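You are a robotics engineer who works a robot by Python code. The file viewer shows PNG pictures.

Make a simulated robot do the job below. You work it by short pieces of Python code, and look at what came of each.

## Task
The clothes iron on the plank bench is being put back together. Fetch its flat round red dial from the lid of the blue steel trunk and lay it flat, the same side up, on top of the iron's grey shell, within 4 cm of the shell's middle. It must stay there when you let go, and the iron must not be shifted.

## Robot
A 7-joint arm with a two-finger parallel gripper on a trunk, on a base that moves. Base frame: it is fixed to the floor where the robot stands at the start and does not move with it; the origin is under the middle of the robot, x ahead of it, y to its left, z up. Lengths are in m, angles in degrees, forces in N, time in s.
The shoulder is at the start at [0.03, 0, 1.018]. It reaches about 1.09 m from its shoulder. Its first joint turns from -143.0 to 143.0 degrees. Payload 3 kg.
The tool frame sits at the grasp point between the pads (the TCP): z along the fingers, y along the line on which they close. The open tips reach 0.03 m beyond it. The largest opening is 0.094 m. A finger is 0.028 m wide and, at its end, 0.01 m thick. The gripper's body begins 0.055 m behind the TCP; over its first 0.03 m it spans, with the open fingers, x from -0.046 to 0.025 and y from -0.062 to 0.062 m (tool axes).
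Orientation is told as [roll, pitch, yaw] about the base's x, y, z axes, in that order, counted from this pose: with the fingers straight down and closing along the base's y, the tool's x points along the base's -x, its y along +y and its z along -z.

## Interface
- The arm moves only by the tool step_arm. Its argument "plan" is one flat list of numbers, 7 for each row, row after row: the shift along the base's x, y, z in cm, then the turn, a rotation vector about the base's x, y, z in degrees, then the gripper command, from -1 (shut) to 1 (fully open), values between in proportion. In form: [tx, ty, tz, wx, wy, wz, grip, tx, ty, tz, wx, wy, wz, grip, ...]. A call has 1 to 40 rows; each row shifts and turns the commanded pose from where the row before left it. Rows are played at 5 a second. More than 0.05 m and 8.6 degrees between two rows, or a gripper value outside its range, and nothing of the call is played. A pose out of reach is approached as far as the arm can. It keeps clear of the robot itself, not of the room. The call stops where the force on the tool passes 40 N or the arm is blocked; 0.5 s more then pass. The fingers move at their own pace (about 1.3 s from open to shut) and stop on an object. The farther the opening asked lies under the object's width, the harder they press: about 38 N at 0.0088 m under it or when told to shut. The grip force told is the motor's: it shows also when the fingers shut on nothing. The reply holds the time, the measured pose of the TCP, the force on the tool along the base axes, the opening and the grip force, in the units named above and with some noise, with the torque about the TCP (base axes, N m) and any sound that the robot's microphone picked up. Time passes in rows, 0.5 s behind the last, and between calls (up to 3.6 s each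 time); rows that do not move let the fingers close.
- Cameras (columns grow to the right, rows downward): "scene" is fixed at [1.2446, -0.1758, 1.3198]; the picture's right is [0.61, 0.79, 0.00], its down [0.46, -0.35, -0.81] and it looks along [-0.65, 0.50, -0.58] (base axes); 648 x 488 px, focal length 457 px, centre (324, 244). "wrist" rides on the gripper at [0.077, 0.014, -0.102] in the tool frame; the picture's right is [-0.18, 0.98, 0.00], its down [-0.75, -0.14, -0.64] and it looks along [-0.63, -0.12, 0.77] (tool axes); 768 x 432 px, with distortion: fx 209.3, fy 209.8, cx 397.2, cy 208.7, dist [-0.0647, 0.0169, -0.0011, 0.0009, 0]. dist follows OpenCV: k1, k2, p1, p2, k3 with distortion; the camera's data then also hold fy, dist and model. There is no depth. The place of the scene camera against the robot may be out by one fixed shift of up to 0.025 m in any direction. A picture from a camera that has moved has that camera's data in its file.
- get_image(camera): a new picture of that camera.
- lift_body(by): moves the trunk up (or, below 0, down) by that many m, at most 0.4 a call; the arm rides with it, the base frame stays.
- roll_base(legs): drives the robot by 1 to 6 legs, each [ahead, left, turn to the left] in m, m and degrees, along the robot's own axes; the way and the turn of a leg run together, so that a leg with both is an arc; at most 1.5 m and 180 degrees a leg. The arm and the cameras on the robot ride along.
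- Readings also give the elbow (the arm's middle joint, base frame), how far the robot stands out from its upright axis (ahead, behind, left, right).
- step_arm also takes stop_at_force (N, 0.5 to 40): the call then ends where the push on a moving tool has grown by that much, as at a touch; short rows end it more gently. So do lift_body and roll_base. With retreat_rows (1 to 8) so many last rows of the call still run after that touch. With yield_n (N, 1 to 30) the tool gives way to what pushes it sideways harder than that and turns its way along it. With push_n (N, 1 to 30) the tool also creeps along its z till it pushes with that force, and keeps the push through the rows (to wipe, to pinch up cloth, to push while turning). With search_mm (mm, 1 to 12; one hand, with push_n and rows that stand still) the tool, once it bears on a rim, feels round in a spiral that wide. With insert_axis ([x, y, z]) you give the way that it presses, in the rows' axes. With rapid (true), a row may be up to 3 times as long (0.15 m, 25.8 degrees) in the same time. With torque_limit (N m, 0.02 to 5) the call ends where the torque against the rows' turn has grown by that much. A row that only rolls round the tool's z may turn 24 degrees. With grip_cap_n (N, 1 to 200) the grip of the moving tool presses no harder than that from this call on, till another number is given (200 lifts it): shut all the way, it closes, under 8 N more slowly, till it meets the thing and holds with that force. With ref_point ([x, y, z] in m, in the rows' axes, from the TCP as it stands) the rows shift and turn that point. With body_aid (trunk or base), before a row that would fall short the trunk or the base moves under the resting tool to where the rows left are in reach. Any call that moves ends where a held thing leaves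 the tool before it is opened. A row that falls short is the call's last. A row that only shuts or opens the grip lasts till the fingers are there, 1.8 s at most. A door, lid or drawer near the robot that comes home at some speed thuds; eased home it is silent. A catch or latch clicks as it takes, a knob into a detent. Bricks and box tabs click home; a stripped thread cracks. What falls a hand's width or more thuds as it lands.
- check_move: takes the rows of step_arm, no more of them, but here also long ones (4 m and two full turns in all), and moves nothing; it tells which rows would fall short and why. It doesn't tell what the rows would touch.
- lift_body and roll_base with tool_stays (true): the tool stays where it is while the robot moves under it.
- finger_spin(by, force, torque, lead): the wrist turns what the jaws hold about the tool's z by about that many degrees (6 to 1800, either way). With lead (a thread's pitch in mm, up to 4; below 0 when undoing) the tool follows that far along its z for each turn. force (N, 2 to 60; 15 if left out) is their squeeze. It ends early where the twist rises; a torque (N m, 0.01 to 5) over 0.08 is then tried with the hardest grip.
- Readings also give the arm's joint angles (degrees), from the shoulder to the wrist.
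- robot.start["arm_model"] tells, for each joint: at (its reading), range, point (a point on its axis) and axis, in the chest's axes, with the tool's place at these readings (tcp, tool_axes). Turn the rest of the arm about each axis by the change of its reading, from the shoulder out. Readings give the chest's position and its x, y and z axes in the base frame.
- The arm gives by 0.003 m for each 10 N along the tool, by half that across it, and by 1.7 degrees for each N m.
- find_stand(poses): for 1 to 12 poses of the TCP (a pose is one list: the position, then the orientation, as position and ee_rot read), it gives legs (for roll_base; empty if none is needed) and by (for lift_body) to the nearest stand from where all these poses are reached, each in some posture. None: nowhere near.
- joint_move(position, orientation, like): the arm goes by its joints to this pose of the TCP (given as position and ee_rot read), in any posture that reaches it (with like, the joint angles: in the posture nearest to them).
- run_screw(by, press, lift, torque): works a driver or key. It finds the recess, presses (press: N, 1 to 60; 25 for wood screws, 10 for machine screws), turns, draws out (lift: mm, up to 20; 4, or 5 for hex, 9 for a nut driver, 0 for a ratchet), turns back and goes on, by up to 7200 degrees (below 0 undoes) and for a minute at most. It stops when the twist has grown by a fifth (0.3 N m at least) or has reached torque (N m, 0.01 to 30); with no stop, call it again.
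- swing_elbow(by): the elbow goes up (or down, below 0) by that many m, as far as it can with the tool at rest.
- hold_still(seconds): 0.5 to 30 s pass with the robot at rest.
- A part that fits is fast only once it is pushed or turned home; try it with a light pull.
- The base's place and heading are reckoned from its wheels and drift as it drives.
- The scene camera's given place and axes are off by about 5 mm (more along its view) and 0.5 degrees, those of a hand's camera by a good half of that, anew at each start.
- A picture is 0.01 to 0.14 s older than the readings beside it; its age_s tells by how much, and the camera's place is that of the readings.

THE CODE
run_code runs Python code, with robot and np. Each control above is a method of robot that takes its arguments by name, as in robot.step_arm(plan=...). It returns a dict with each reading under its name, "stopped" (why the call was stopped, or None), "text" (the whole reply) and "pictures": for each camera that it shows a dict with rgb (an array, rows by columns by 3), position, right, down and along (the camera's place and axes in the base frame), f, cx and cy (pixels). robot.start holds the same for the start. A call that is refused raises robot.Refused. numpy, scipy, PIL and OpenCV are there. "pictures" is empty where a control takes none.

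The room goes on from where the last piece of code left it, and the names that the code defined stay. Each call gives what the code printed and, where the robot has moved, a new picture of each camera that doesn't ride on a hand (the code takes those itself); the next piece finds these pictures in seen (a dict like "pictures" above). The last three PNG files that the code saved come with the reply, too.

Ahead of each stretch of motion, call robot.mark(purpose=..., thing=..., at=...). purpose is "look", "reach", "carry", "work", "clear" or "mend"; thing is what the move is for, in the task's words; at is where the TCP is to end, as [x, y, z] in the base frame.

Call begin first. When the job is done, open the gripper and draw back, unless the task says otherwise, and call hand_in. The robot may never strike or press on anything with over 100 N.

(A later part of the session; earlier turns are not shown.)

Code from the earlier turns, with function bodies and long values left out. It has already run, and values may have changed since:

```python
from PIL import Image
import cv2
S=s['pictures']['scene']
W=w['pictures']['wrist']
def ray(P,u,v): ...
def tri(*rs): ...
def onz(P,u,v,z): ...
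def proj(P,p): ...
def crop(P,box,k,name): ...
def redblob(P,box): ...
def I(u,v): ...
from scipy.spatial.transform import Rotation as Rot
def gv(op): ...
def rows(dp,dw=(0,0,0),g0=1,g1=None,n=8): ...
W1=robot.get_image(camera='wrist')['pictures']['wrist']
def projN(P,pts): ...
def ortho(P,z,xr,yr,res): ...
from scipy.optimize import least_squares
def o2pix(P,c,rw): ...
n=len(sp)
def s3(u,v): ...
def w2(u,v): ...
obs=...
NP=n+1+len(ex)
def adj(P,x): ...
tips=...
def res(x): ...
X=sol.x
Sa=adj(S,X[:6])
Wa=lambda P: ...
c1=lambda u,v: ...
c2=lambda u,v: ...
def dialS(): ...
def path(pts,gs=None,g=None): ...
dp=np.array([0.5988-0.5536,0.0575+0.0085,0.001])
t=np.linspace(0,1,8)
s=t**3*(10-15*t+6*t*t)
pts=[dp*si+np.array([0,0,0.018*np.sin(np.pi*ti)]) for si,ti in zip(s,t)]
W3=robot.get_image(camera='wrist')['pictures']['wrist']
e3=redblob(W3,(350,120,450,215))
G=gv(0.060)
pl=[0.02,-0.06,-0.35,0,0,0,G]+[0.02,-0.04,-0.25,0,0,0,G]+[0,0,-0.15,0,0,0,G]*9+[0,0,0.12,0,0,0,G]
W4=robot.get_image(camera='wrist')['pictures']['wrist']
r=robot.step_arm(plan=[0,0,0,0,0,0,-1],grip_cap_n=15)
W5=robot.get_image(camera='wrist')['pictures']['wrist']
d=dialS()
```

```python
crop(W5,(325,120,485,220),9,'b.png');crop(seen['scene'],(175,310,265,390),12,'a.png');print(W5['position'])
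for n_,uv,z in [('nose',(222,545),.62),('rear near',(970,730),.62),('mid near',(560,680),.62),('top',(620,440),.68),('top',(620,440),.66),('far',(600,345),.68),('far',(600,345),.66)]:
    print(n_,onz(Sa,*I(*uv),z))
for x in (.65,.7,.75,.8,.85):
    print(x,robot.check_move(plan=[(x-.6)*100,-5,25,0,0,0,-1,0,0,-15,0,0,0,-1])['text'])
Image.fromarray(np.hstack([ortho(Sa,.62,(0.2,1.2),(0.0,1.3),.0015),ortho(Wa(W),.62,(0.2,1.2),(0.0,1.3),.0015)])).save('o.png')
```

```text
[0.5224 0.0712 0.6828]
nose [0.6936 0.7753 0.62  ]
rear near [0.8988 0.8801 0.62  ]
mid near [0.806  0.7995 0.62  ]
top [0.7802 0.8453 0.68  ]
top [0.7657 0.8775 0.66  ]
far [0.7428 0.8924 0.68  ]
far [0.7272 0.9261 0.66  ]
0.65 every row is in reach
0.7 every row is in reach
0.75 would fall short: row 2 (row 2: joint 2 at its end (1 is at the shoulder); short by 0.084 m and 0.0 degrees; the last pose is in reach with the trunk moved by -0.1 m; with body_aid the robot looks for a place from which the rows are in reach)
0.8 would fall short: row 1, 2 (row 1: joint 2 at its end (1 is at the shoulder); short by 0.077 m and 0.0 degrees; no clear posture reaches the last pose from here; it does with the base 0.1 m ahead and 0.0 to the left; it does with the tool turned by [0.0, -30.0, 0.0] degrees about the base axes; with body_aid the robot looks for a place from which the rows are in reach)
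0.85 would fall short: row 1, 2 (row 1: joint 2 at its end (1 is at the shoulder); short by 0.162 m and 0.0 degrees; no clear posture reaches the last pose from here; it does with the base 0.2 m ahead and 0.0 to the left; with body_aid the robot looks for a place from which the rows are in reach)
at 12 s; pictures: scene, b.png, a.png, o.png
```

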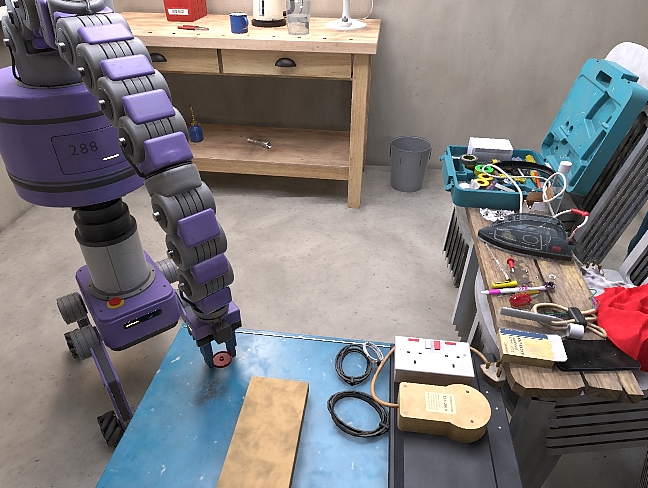

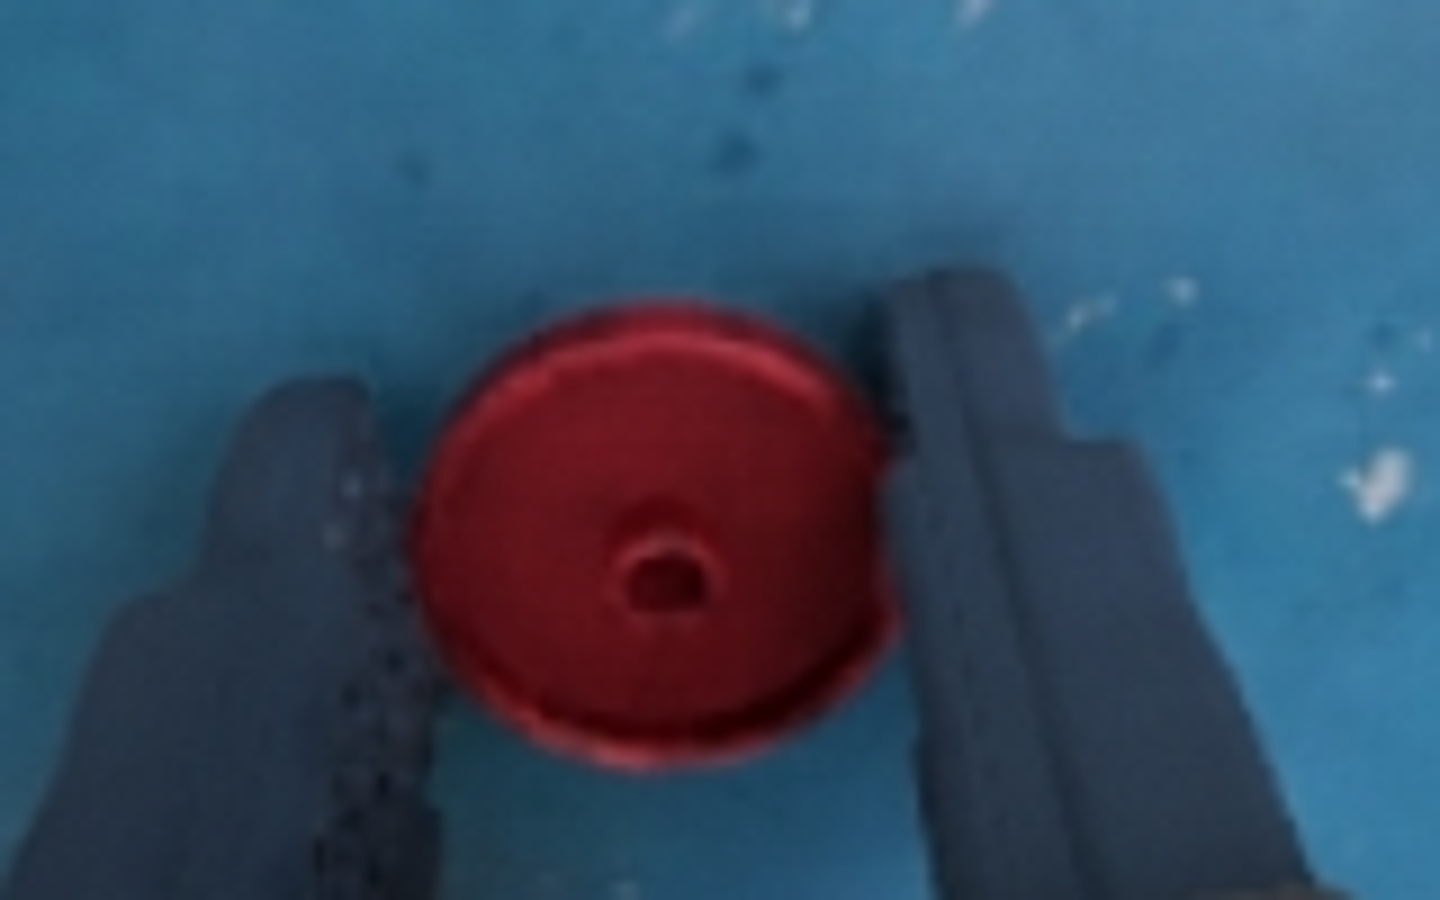

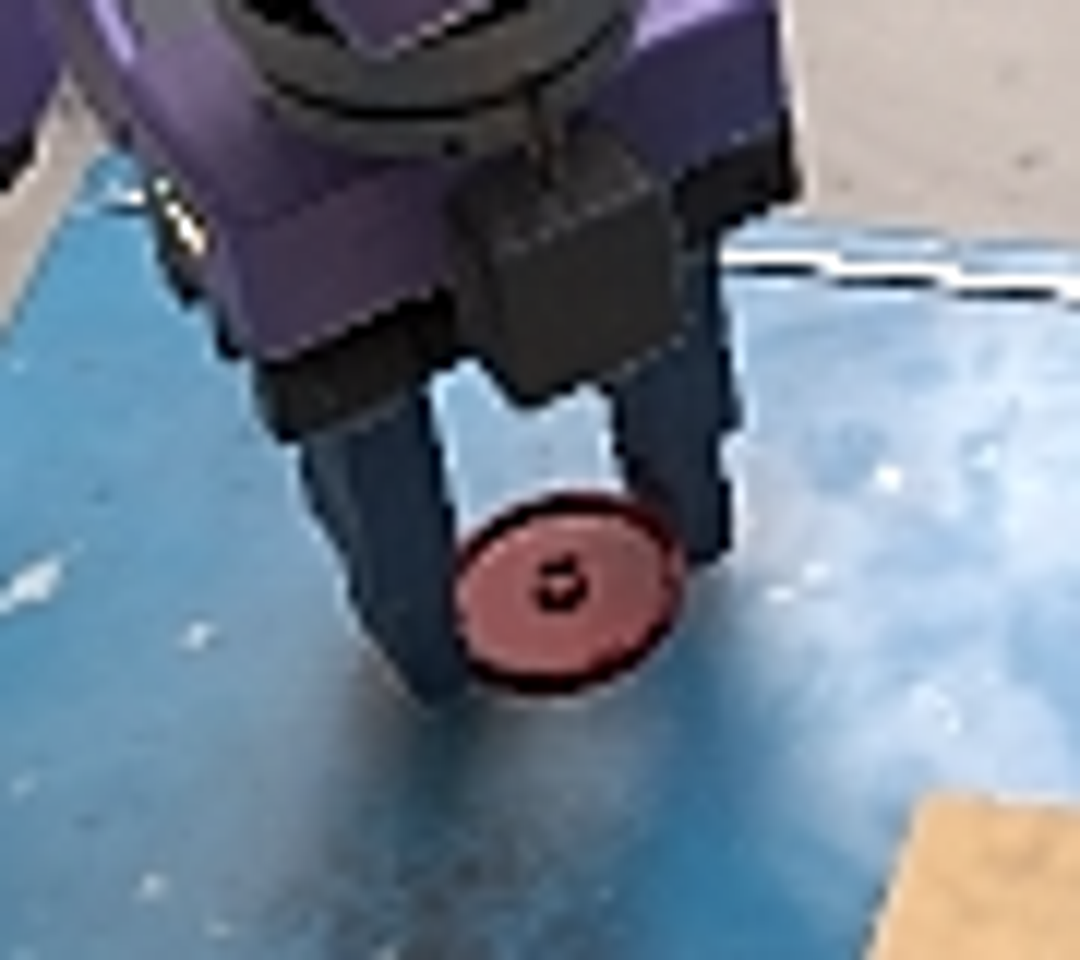

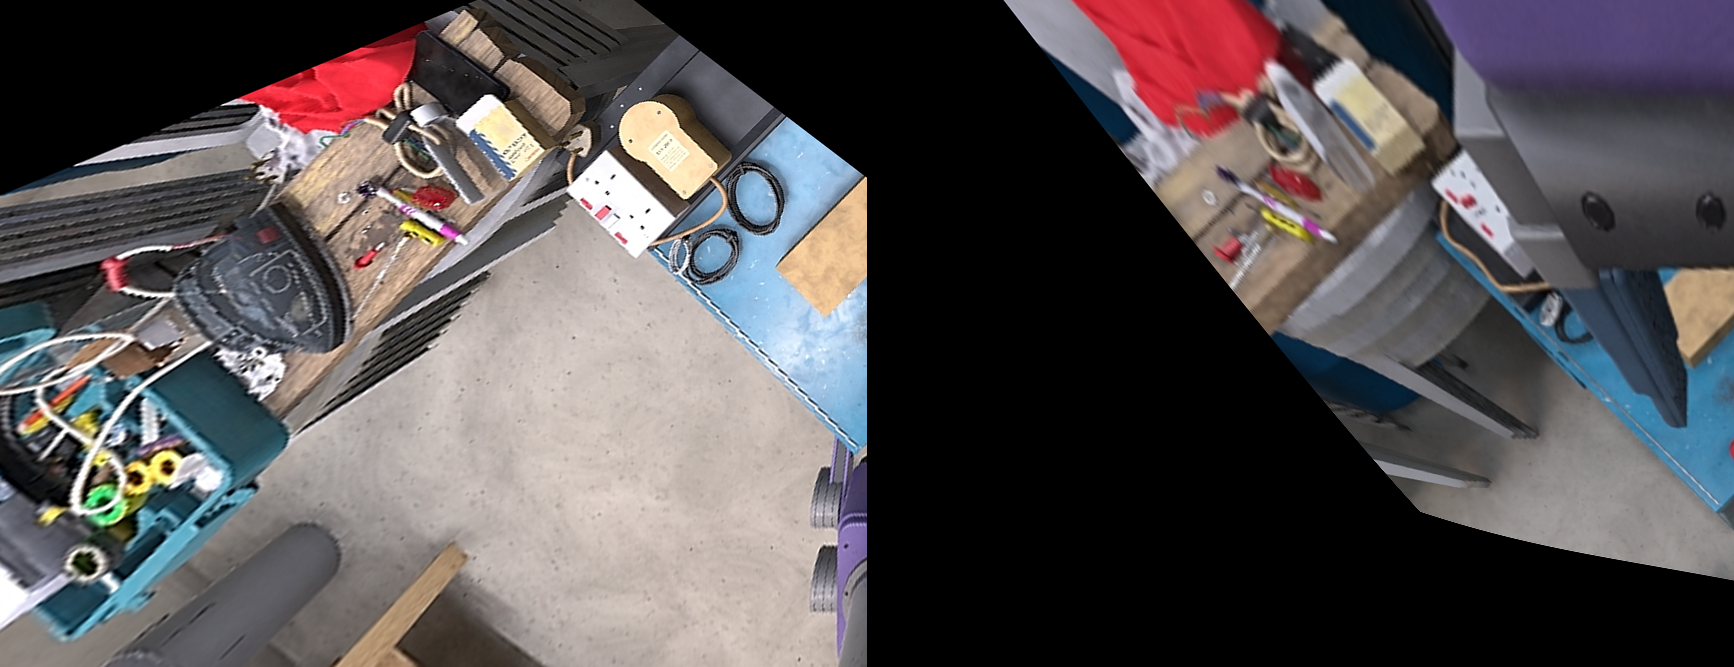

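```python
robot.mark(purpose='carry',thing='red dial',at=[0.79,0.86,0.83])
t=np.linspace(0,1,12);s=(1-np.cos(np.pi*t))/2
pts=[np.array([0.03*si**2,-0.056*si**2,0.25*si]) for si in s]
r=robot.step_arm(plan=path(pts,g=-1));print(r['text'])
W6=robot.get_image(camera='wrist')['pictures']['wrist']
crop(W6,(325,120,485,220),9,'b.png')
def sim(legs,p0=(0,0,0)):
    x,y,h=p0;h=np.radians(h);out=[]
    for a,l,tn in legs:
        for i in range(100):
            h+=np.radians(tn)/200;x+=(a*np.cos(h)-l*np.sin(h))/100;y+=(a*np.sin(h)+l*np.cos(h))/100;h+=np.radians(tn)/200;out.append((x,y,h))
    return np.array(out)
k=np.linspace(0,1,120)[:,None]
trunk=np.vstack([[.4465,.035]+k*[.5,.5],[.4465,.035]+k*[.4,-.4]]);bench=[1.0,.42]+k*[-.8,.8]
def clr(tr,ob):
    m=9
    for x,y,h in tr:
        q=(ob-[x,y])@np.array([[np.cos(h),-np.sin(h)],[np.sin(h),np.cos(h)]])
        m=min(m,np.linalg.norm(np.maximum(np.abs(q)-[.29,.265],0),axis=1).min())
    return m
for legs in ([[.11,.30,35],[.32,.01,0]],[[.09,.30,35],[.33,.0,0]],[[.13,.32,35],[.29,0,0]]):
    tr=sim(legs);x,y,h=tr[-1];print(legs,tr[-1],x+.63*np.cos(h),y+.63*np.sin(h),clr(tr,trunk),clr(tr,bench))
```

```text
t: 14.3
position: [0.6295, 0.0015, 0.8308]
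ee_rot: [0.0, 0.1, -0.2]
force: [0.4, 0.3, 0.6]
wrist_torque: [0.0, 0.0, -0.01]
opening: 0.0403
gripper_force: 12.2
joint angles: [-2.4, 22.7, 2.0, 17.1, -2.2, 14.5, 0.3]
elbow: [0.4863, 0.0, 1.25]
joints allow a turn about the tool's z of: [170.0, -170.0]
trunk travel left (down, up): [-0.11, 0.28]
robot x, y, heading: [-0.0007, 0.0019, 0.2]
stands out: [0.681, 0.288, 0.263, 0.259]
chest position: [0.0029, 0.0012, 1.1014]
chest axes: [[1.0, 0.0, -0.0031], [0.0, 1.0, -0.0007], [0.0031, 0.0007, 1.0]]
[[0.11, 0.3, 35], [0.32, 0.01, 0]] [0.2709 0.506  0.6109] 0.7869283749137606 0.8673425782933704 0.04979284460884312 0.12318135514145753
[[0.09, 0.3, 35], [0.33, 0.0, 0]] [0.266  0.4976 0.6109] 0.7820764825042167 0.8589657703816612 0.06105346034339858 0.13259728022012496
[[0.13, 0.32, 35], [0.29, 0, 0]] [0.2649 0.5053 0.6109] 0.7809477033322145 0.8666439938082232 0.042783638879951784 0.12789656529351767
at 14 s; pictures: scene, b.png
```

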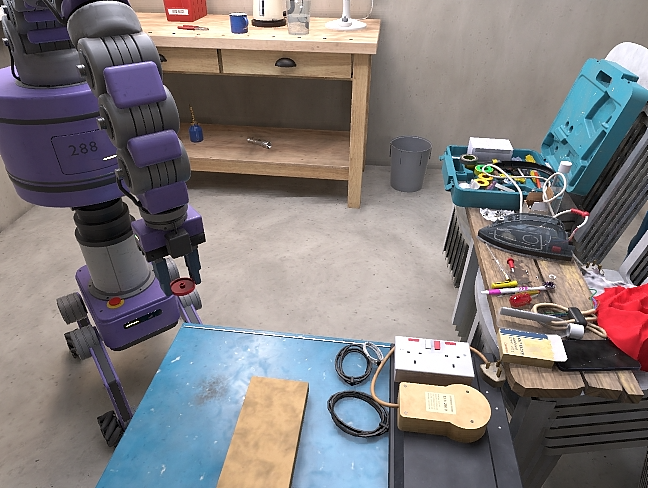

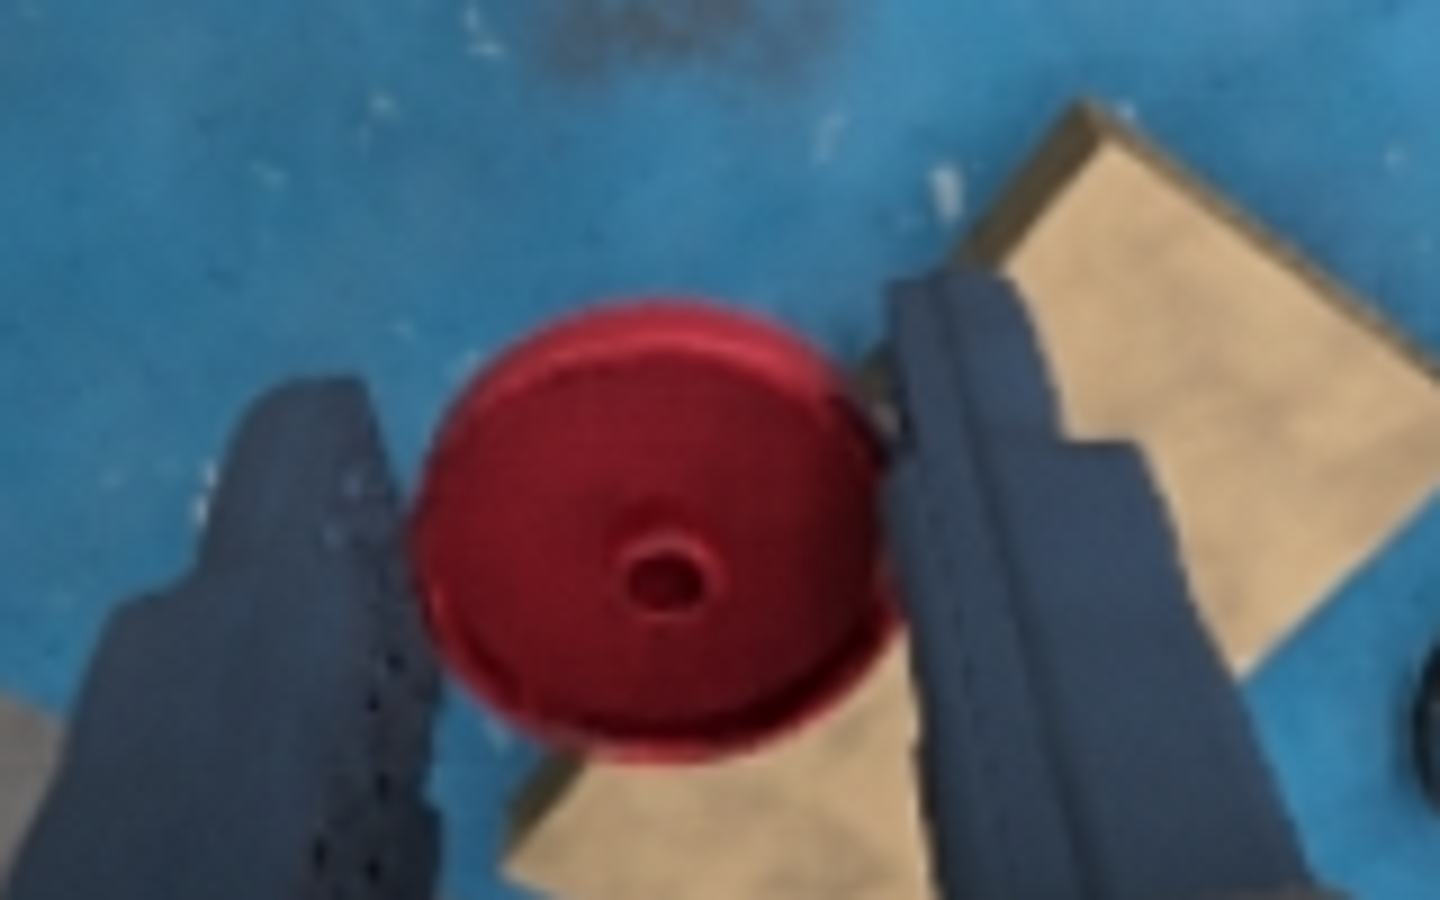

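```python
goal=np.array([0.79,0.86])-0.63*np.array([np.cos(np.radians(35)),np.sin(np.radians(35))])
for a in (0.06,0.04,0.02,0.0):
    f=least_squares(lambda v:sim([[a,v[0],35],[v[1],0,0]])[-1,:2]-goal,[.3,.3]).x
    legs=[[a,round(float(f[0]),3),35],[round(float(f[1]),3),0,0]];tr=sim(legs);c=clr(tr,trunk);print(legs,c,clr(tr,bench))
    if c>0.1:break
assert c>0.08
robot.mark(purpose='carry',thing='red dial',at=[0.79,0.86,0.83])
r=robot.roll_base(legs=legs);print(r['text'])
W7=robot.get_image(camera='wrist')['pictures']['wrist'];S7=robot.get_image(camera='scene')['pictures']['scene']
Image.fromarray(W7['rgb']).resize((1536,864),Image.LANCZOS).save('w.png')
crop(W7,(310,30,510,230),7,'b.png');crop(S7,(450,120,648,300),7,'a.png')
```

```text
[[0.06, 0.287, 35], [0.369, 0, 0]] 0.07634011319604024 0.12621897706896487
[[0.04, 0.28, 35], [0.39, 0, 0]] 0.08732069432938326 0.1261854901758893
[[0.02, 0.274, 35], [0.411, 0, 0]] 0.09874793896645676 0.1256976085611388
[[0.0, 0.268, 35], [0.431, 0, 0]] 0.11052550874986518 0.12619521289875946
t: 18.6
position: [0.7955, 0.8473, 0.8327]
ee_rot: [0.0, 0.1, 34.1]
force: [-0.5, 0.0, -0.1]
wrist_torque: [-0.02, -0.03, 0.0]
opening: 0.0403
gripper_force: 13.1
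joint angles: [-2.4, 22.6, 2.0, 17.2, -2.2, 14.4, 0.3]
elbow: [0.679, 0.7673, 1.2477]
trunk travel left (down, up): [-0.11, 0.28]
robot x, y, heading: [0.2767, 0.4901, 34.2]
stands out: [0.68, 0.293, 0.268, 0.271]
chest position: [0.2784, 0.4945, 1.102]
chest axes: [[0.8275, 0.5615, -0.0027], [-0.5615, 0.8275, -0.0007], [0.0019, 0.0021, 1.0]]
at 19 s; pictures: scene, w.png, b.png, a.png
```

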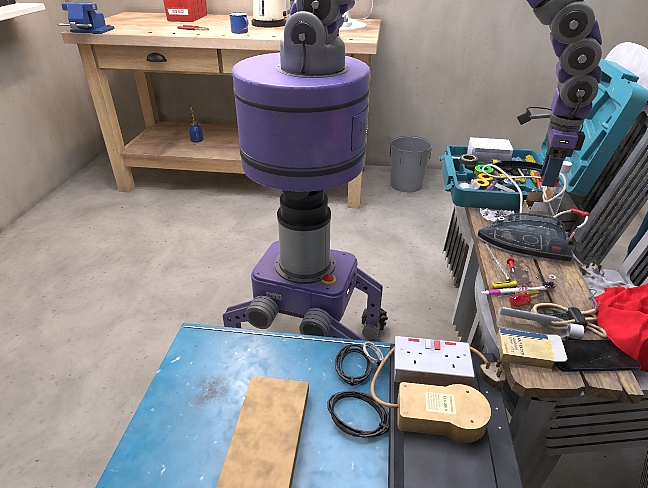

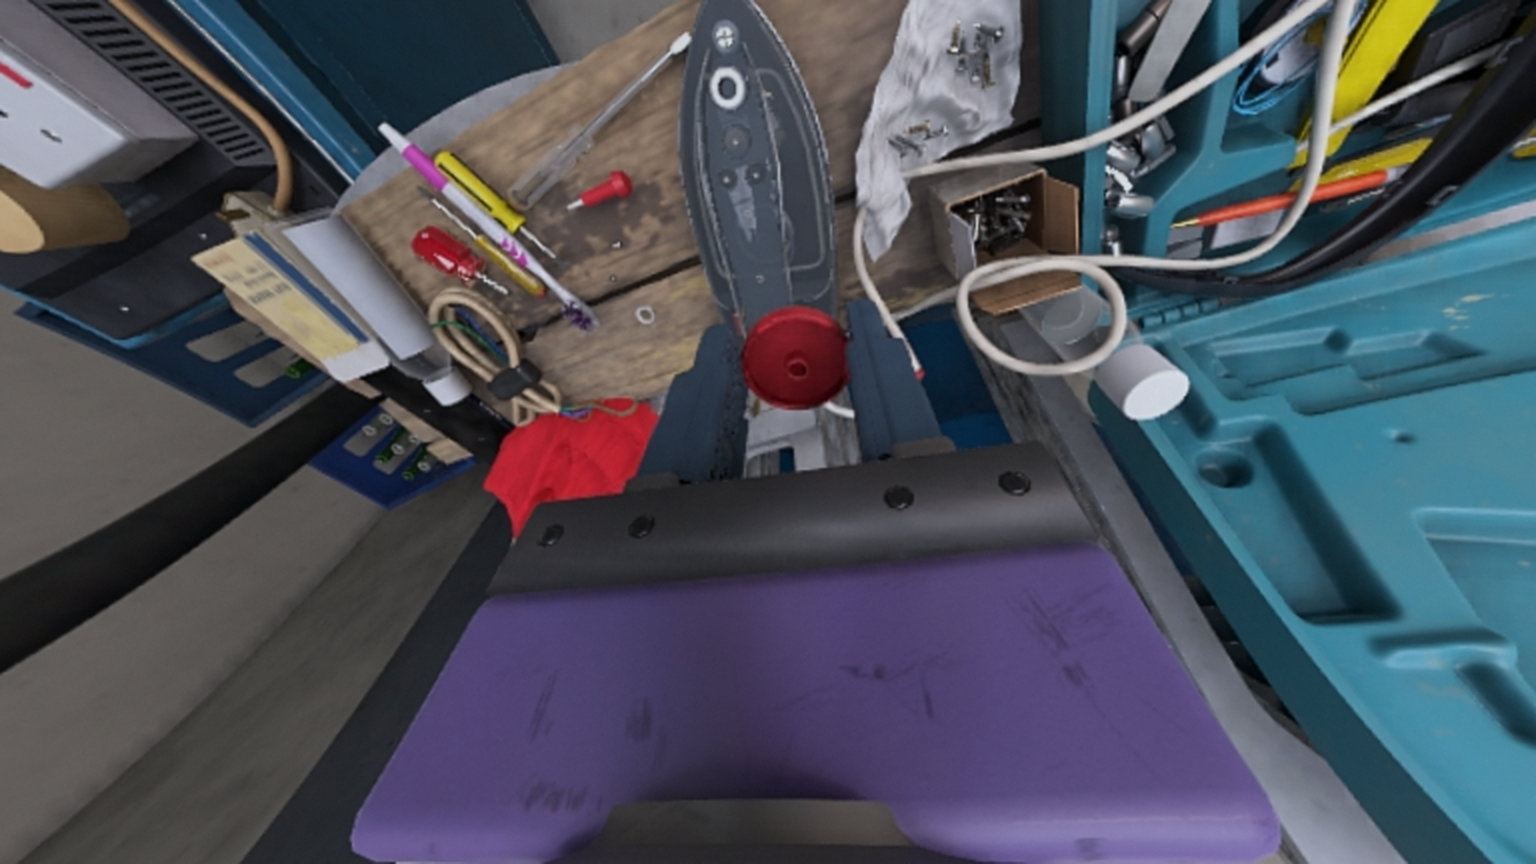

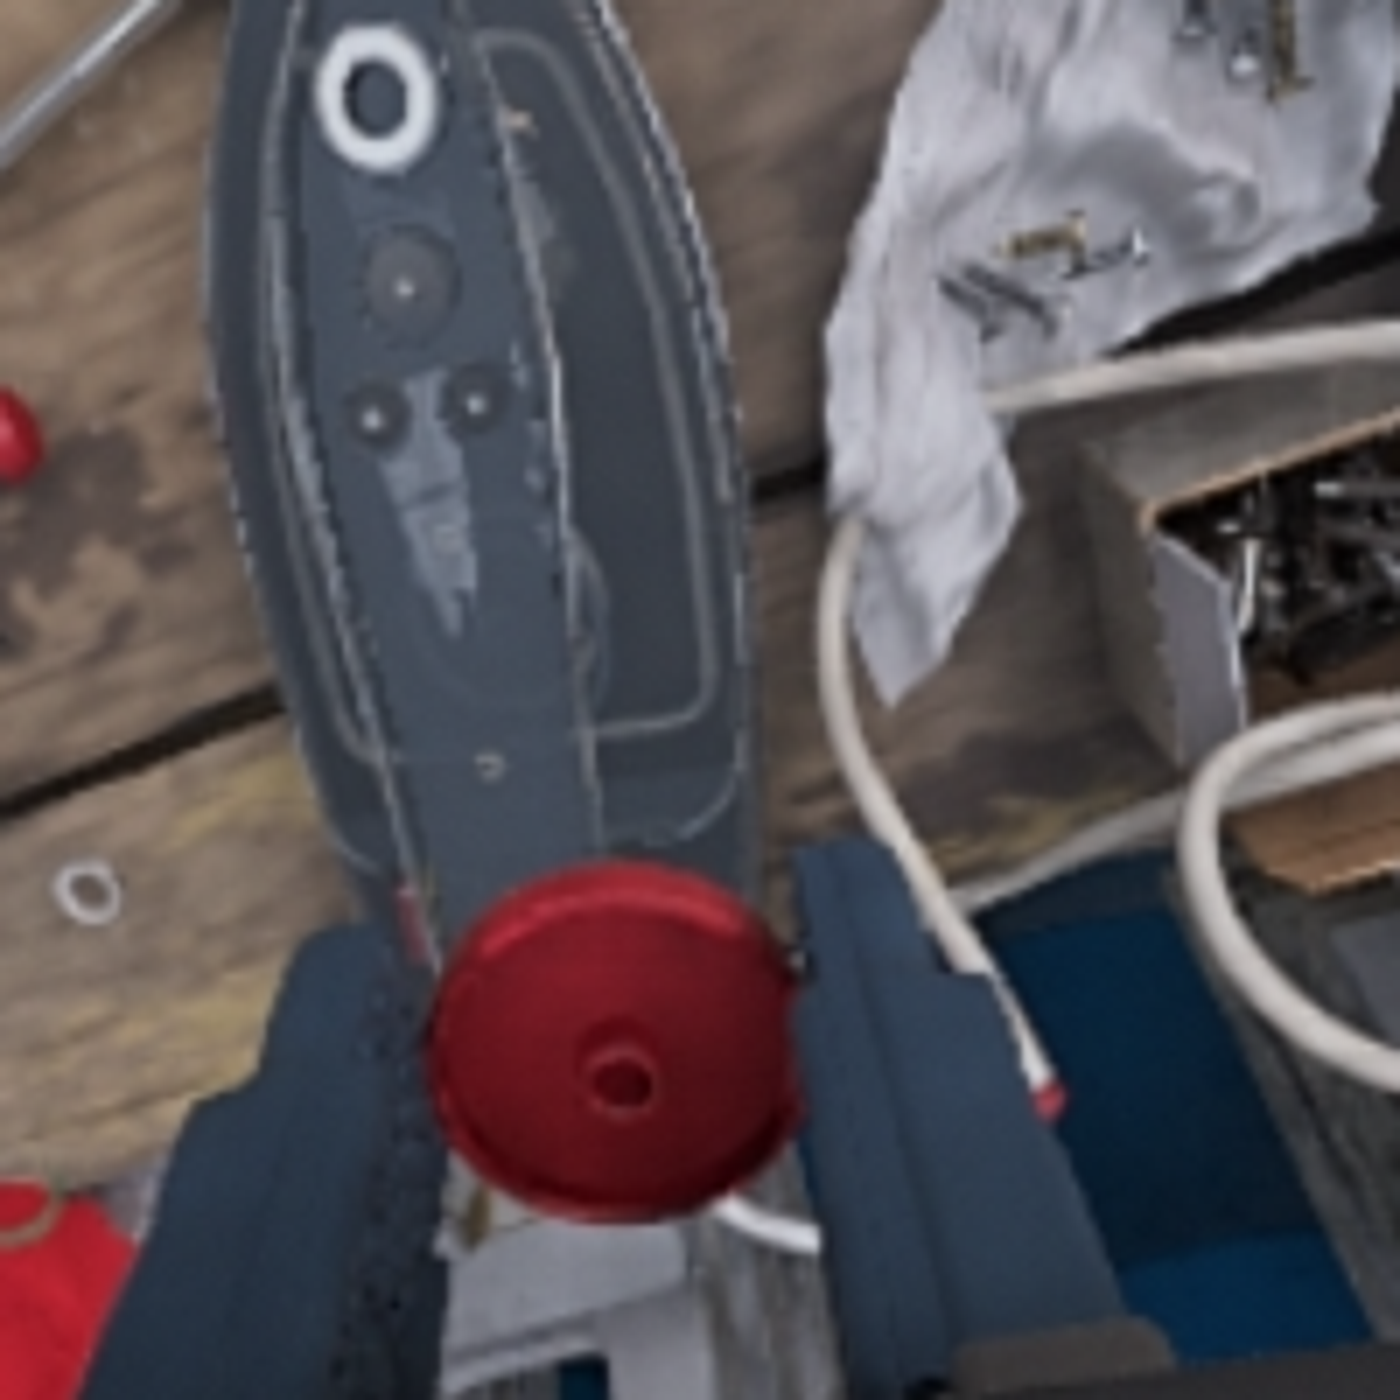

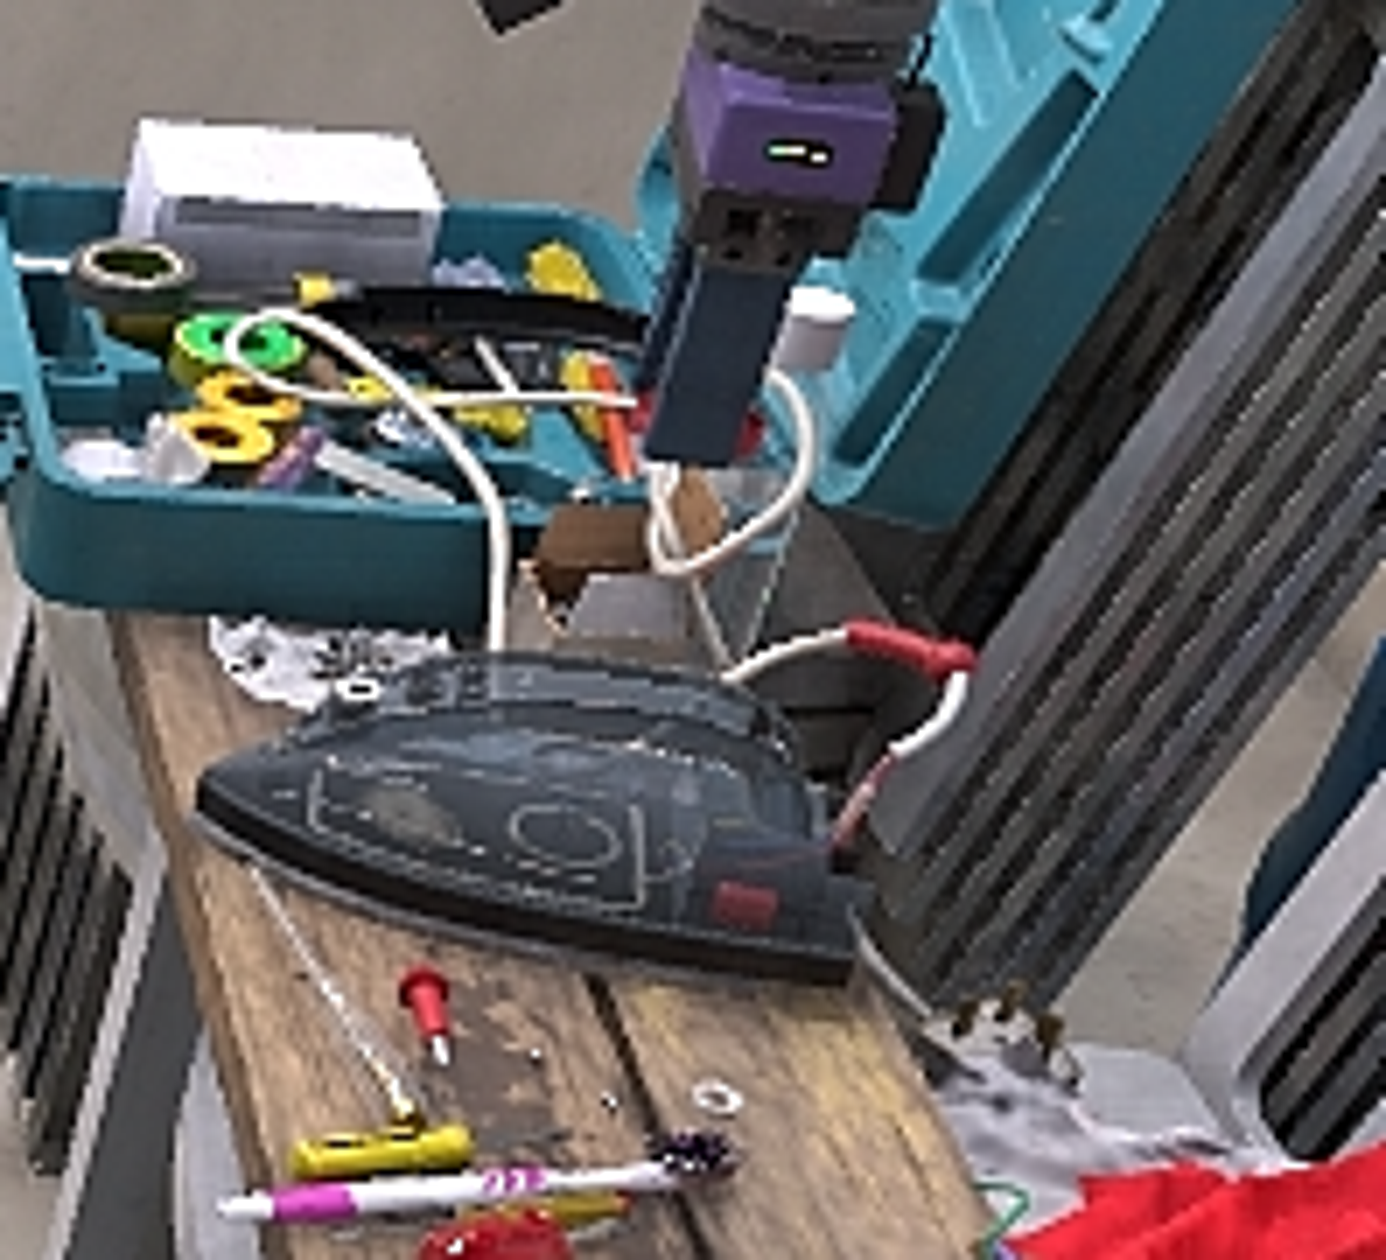

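```python
def avg(cam,n=6):
    Ps=[robot.get_image(camera=cam)['pictures'][cam] for i in range(n)]
    Q=dict(Ps[-1]);Q['rgb']=np.mean([p['rgb'] for p in Ps],0).round().astype(np.uint8)
    for k in ('position','right','down','along'):Q[k]=np.mean([p[k] for p in Ps],0)
    print(np.std([p['position'] for p in Ps],0),np.std([p['rgb'] for p in Ps],0).mean())
    return Q
W8=avg('wrist');S8=avg('scene');print(W8['position'],W7['position'])
def cropg(P,box,k,name,lo=20,hi=170):
    x0,y0,x1,y1=box
    a=np.clip((P['rgb'][y0:y1,x0:x1].astype(float)-lo)/(hi-lo),0,1)*255
    Image.fromarray(a.astype(np.uint8)).resize(((x1-x0)*k,(y1-y0)*k),Image.BICUBIC).save(name)
cropg(S8,(470,200,585,270),16,'a.png',10,200);cropg(W8,(320,0,450,180),8,'b.png',30,150)
a7=lambda u,v:(450+u/7-.5,120+v/7-.5);b7=lambda u,v:(310+u/7-.5,30+v/7-.5)
for nm,a,b in [('ring',a7(360,689),b7(377,97)),('washer',a7(717,1098),b7(88,892)),('redcap',s3(1560,900),w2(440,248)),('pin',a7(424,988),w2(620,184)),('screw',a7(536,1053),w2(617,244)),('bottle',a7(820,303),w2(1155,394)),('brush',a7(222,1210),w2(382,128))]:
    print(nm,tri(ray(Sa,*a),ray(Wa(W8),*b)))
```

```text
[0. 0. 0.] 6.025552114793366
[0. 0. 0.] 0.6892133264617143
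[0.7221 0.8156 0.9322] [0.7221 0.8156 0.9322]
ring (array([0.7351, 0.7867, 0.6997]), [0.0021935880650314687, 0.002193588065031745])
washer (array([0.9066, 0.7641, 0.6312]), [0.0044853616083139584, 0.0044853616083138665])
redcap (array([0.9089, 0.6182, 0.6412]), [0.007436588681813325, 0.007436588681813377])
pin (array([0.8152, 0.7311, 0.6379]), [0.003415660391208733, 0.003415660391208618])
screw (array([0.8571, 0.7346, 0.6338]), [0.003930568897115193, 0.0039305688971154])
bottle (array([0.7549, 1.0074, 0.7939]), [0.004501162178445596, 0.004501162178445321])
brush (array([0.8417, 0.5841, 0.6326]), [0.003203207655556345, 0.0032032076555566272])
at 19 s; pictures: a.png, b.png
```

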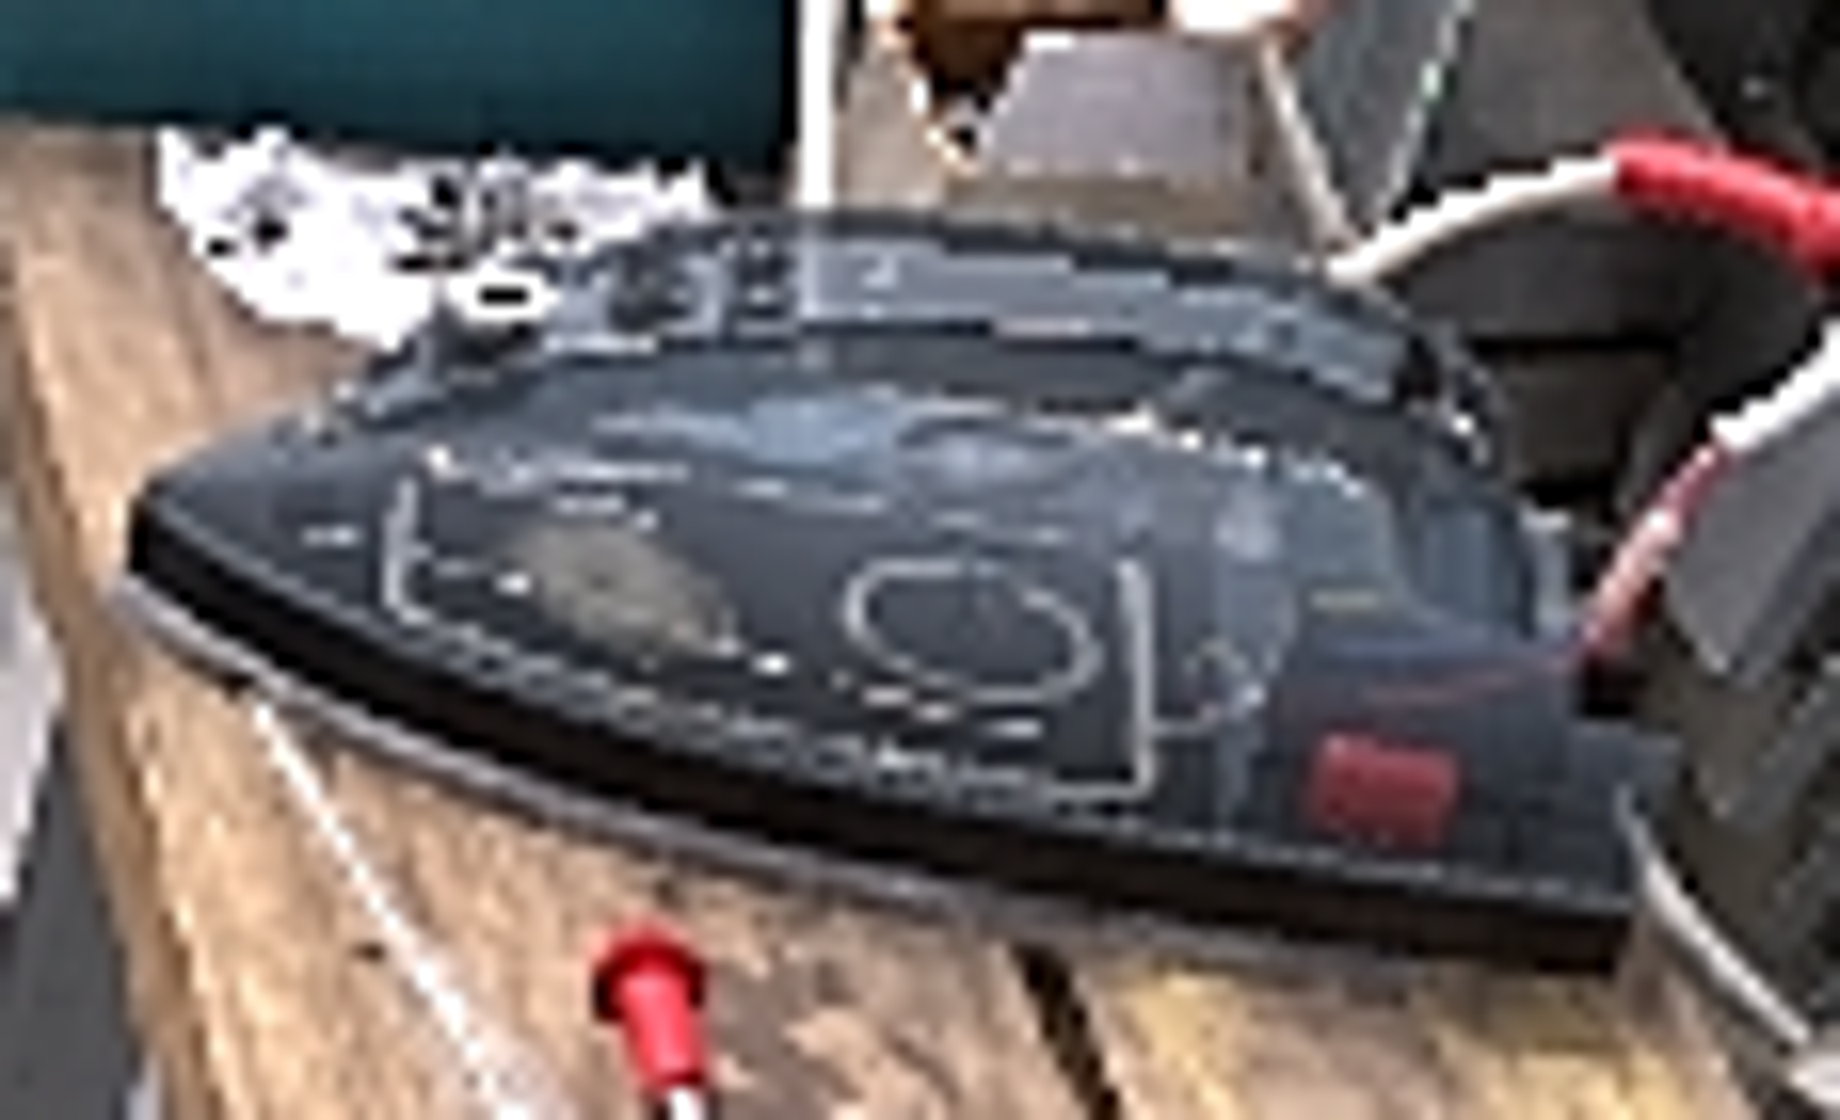

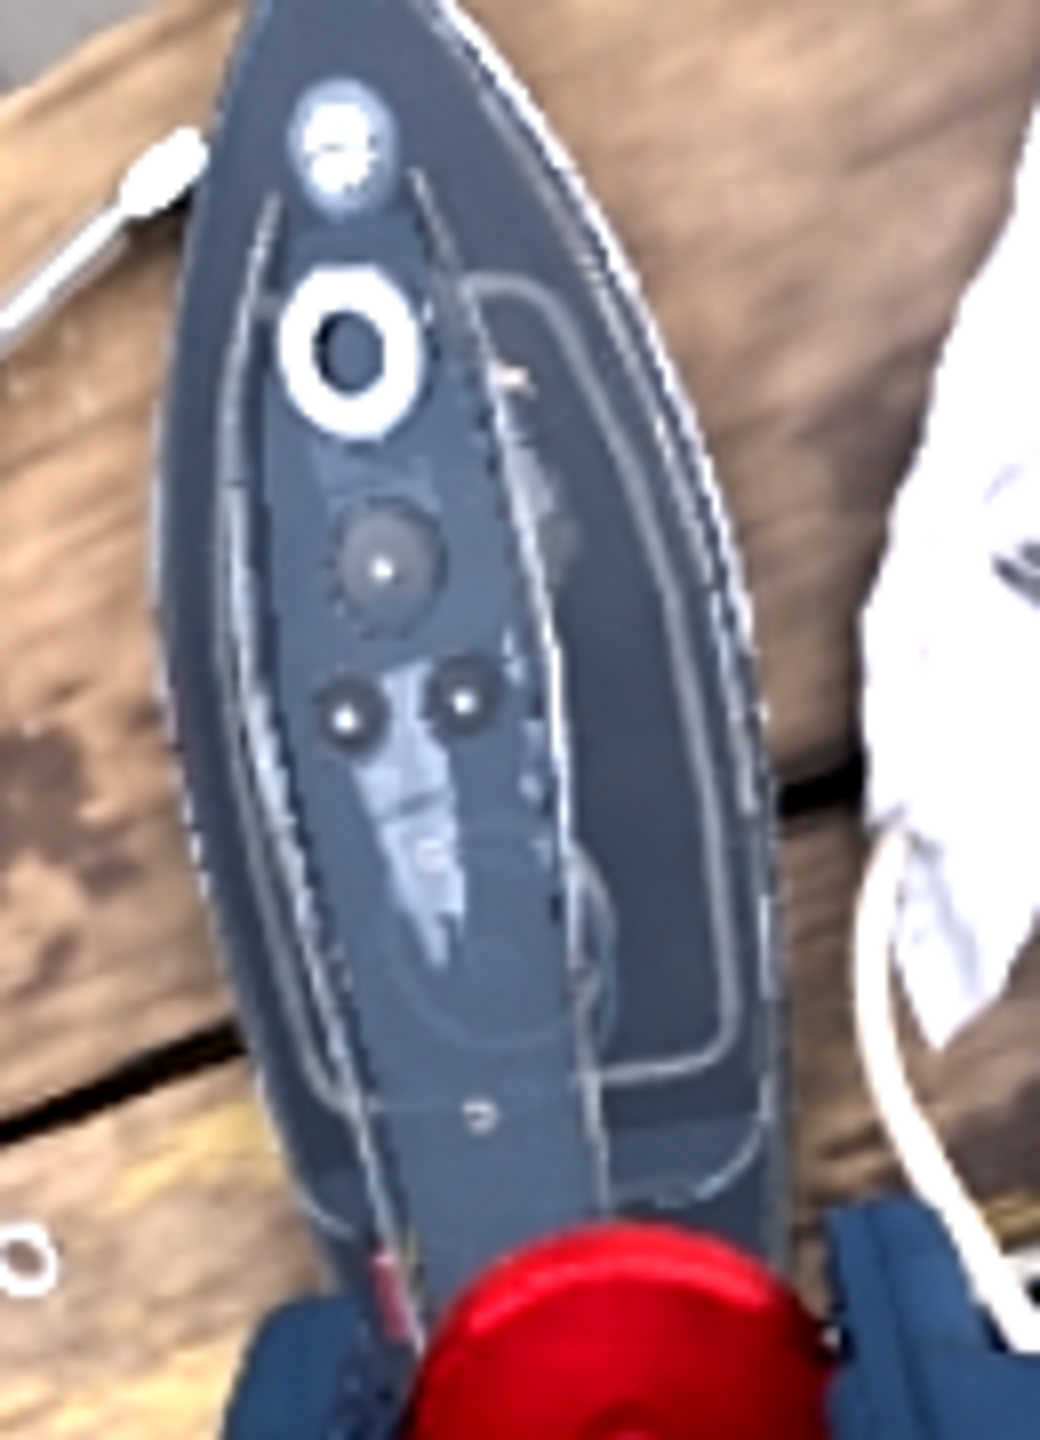

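```python
a8=lambda u,v:(470+u/16-.5,200+v/16-.5);b8=lambda u,v:(320+u/8-.5,v/8-.5)
def drift(P,dv,c=np.array([.79,.85,0])):
    R=Rot.from_rotvec([0,0,dv[2]]).as_matrix();Q=dict(P)
    Q['position']=c+R@(P['position']-c)+[dv[0],dv[1],0]
    for k in ('right','down','along'):Q[k]=R@P[k]
    return Q
obs2=list(obs)+[(n+1,'W8',w2(440,248)),(n+3,'W8',b7(88,892))]
new=[('ring',a8(503,294),b8(350,350)),('pin',a8(652,972),w2(620,184)),('screw',a7(536,1053),w2(617,244)),('screw2',a7(608,1101),w2(613,278)),('bottle',a7(820,303),w2(1155,394)),('brush',a7(222,1210),w2(382,128)),('btn',a8(648,285),b8(388,568)),('b1',a8(765,297),b8(350,717)),('b2',a8(762,260),b8(465,698)),('f1',a8(880,270),b8(432,858)),('f2',a8(1283,335),b8(480,1115))]
for j,(nm,a,b) in enumerate(new): obs2+=[(NP+j,'S',a),(NP+j,'W8',b)]
Pn=np.array([tri(ray(Sa,*a),ray(Wa(W8),*b))[0] for nm,a,b in new])
tcp8=np.array([0.7221,0.8156,0.9322])+Rot.from_euler('z',34.1,degrees=True).apply([0.0773,-0.0143,-0.1015]);print(tcp8)
def cams2(x):  # everything in the present odometry frame
    dv=x[12:15]
    return {'S':drift(adj(S,x[:6]),dv),'W':drift(adj(W,x[6:12]),dv),'W1':drift(adj(W1,x[6:12]),dv),'W8':adj(W8,x[6:12])}
def res2(x):
    C=cams2(x);pts=x[15:].reshape(-1,3)
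    R=[(proj(C[c],pts[k])-np.array(uv))/(0.4 if k<=n else (2 if k in(n+1,) else 0.7)) for k,c,uv in obs2]
    R+=[(proj(adj(S,x[:6]),p)-uv)/1.0 for p,uv in tips]
    R+=[(proj(C['S'],tcp8-[0,0,.028])-a7(698,420))/0.8]
    R+=[x[:3]/.015,x[3:6]/.008,x[6:9]/.003,x[9:12]/.005,(pts[:n,2]-.5495)/.0007,x[12:15]/.03]
    return np.concatenate(R)
sol=least_squares(res2,np.r_[X[:12],0,0,0,X[12:],Pn.ravel()],loss='soft_l1');X2=sol.x
print(sol.cost,X2[:15]);pts=X2[15:].reshape(-1,3);C=cams2(X2)
print(pts[n+1:n+4])
for j,(nm,a,b) in enumerate(new):print(nm,pts[NP+j],tri(ray(C['S'],*a),ray(C['W8'],*b))[1])
```

```text
[0.7941 0.8471 0.8307]
24.57251138371423 [ 0.0007  0.0012  0.0127 -0.0003  0.0037 -0.0095 -0.0006 -0.0006 -0.0073
  0.0012 -0.0018 -0.001   0.0095 -0.0251 -0.0124]
[[0.9107 0.6078 0.6308]
 [0.8596 0.634  0.6263]
 [0.9095 0.7597 0.6192]]
ring [0.7334 0.7836 0.6864] [3.626169027983249e-05, 3.626169027972974e-05]
pin [0.8157 0.7257 0.6255] [0.00027337534075018324, 0.00027337534074978133]
screw [0.859  0.729  0.6207] [0.00011543650711823034, 0.00011543650711819086]
screw2 [0.8879 0.7294 0.6179] [0.0004052537436444823, 0.00040525374364450817]
bottle [0.754  1.0146 0.7833] [0.00020730633277708774, 0.00020730633277708633]
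brush [0.8432 0.5732 0.6209] [0.00030323772092264367, 0.0003032377209227224]
btn [0.7522 0.7957 0.6927] [0.000787612345932768, 0.0007876123459326587]
b1 [0.7691 0.797  0.6986] [2.1533466712354017e-06, 2.153346671260106e-06]
b2 [0.7615 0.8097 0.6968] [0.00030851612725813415, 0.0003085161272580546]
f1 [0.7797 0.8124 0.703 ] [0.0006042130770044865, 0.0006042130770045851]
f2 [0.8116 0.831  0.6996] [0.01086241360544571, 0.010862413605445742]
at 19 s; pictures: none, as the robot has not moved
```

```python
from scipy.interpolate import interp1d
from scipy.optimize import brentq
L=[(272,210),(245,330),(232,450),(238,570),(262,740),(295,880),(335,1040),(370,1170),(395,1270),(415,1340)]
Rr=[(415,178),(462,285),(505,430),(535,570),(556,700),(566,850),(578,990),(595,1110),(606,1200)]
ax=np.array([np.cos(np.radians(32)),np.sin(np.radians(32)),0]);lat=np.array([-ax[1],ax[0],0]);O=np.array([0.7653,0.8034,0])
loc=lambda p:np.array([(p-O)@ax,(p-O)@lat,p[2]])
def edge(E,a):
    f=interp1d([e[1] for e in E],[e[0] for e in E],fill_value='extrapolate')
    o,d=ray(C['S'],*a8(*a))
    def h(v):
        o2,d2=ray(C['W8'],*b8(float(f(v)),v));return (o2-o)@np.cross(d,d2)
    v=brentq(h,0,1600);return round(v),loc(tri((o,d),ray(C['W8'],*b8(float(f(v)),v)))[0])
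for a in [(470,378),(550,345),(680,328),(830,322),(950,320),(1050,330),(1150,342),(1250,360),(1390,395)]:print('near',edge(L,a))
for a in [(600,245),(700,215),(850,208),(1000,218),(1100,230),(1200,248),(1330,278),(1420,325)]:print('far',edge(Rr,a))
print('nose',loc(onz(C['S'],*a8(140,495),.637)),loc(onz(C['S'],*a8(115,590),.62)))
print('rear near',loc(onz(C['S'],*a8(1612,972),.622)),loc(onz(C['S'],*a8(1630,905),.637)))
def onplane(P,uv,l=0):
    o,d=ray(P,*uv);return loc(o+d*(l-(o-O)@lat)/(d@lat))
for a in [(140,495),(115,590),(1480,420),(1530,520),(1580,660)]:print(a,onplane(C['S'],a8(*a)))
def ortho2(P,z,res=.00025):
    s=np.arange(.19,-.11,-res);l=np.arange(.07,-.07,-res);A,B=np.meshgrid(s,l,indexing='ij')
    u,v=projN(P,O+A[...,None]*ax+B[...,None]*lat+[0,0,z])
    im=cv2.remap(P['rgb'],u.astype(np.float32),v.astype(np.float32),cv2.INTER_CUBIC);im=np.clip(im*1.4,0,255).astype(np.uint8)
    for si in np.arange(-.1,.19,.02):cv2.drawMarker(im,(int(.07/res),int((.19-si)/res)),(255,255,0) if abs(si)>1e-6 else (255,0,0),0,8)
    return im
Image.fromarray(np.hstack([ortho2(C['W8'],.70),ortho2(C['S']|{'rgb':S8['rgb']},.70),ortho2(C['W8'],.635)])).save('o.png')
```

```text
near (346, array([-0.0401, -0.014 ,  0.6782]))
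near (450, array([-0.03  , -0.0164,  0.6882]))
near (624, array([-0.0123, -0.0182,  0.6964]))
near (812, array([ 0.0087, -0.0185,  0.7025]))
near (951, array([ 0.0254, -0.0178,  0.7062]))
near (1059, array([ 0.0397, -0.0175,  0.7074]))
near (1158, array([ 0.0541, -0.0171,  0.7082]))
near (1251, array([ 0.0685, -0.0171,  0.7081]))
near (1366, array([ 0.089 , -0.0171,  0.7064]))
far (461, array([-0.0236,  0.0175,  0.6887]))
far (592, array([-0.01  ,  0.0188,  0.6966]))
far (788, array([0.0114, 0.0183, 0.7029]))
far (969, array([0.033 , 0.0166, 0.7066]))
far (1078, array([0.0476, 0.0163, 0.7078]))
far (1179, array([0.0623, 0.0158, 0.708 ]))
far (1297, array([0.0816, 0.015 , 0.7071]))
far (1365, array([0.096 , 0.0141, 0.7021]))
nose [-0.0844 -0.001   0.637 ] [-0.0848 -0.0047  0.62  ]
rear near [ 0.1442 -0.0342  0.622 ] [ 0.1421 -0.0377  0.637 ]
(140, 495) [-0.0843  0.      0.6364]
(115, 590) [-0.0846 -0.      0.617 ]
(1480, 420) [ 0.1059 -0.      0.6953]
(1530, 520) [ 0.1178 -0.      0.6793]
(1580, 660) [ 0.1318 -0.      0.6561]
at 19 s; pictures: o.png
```

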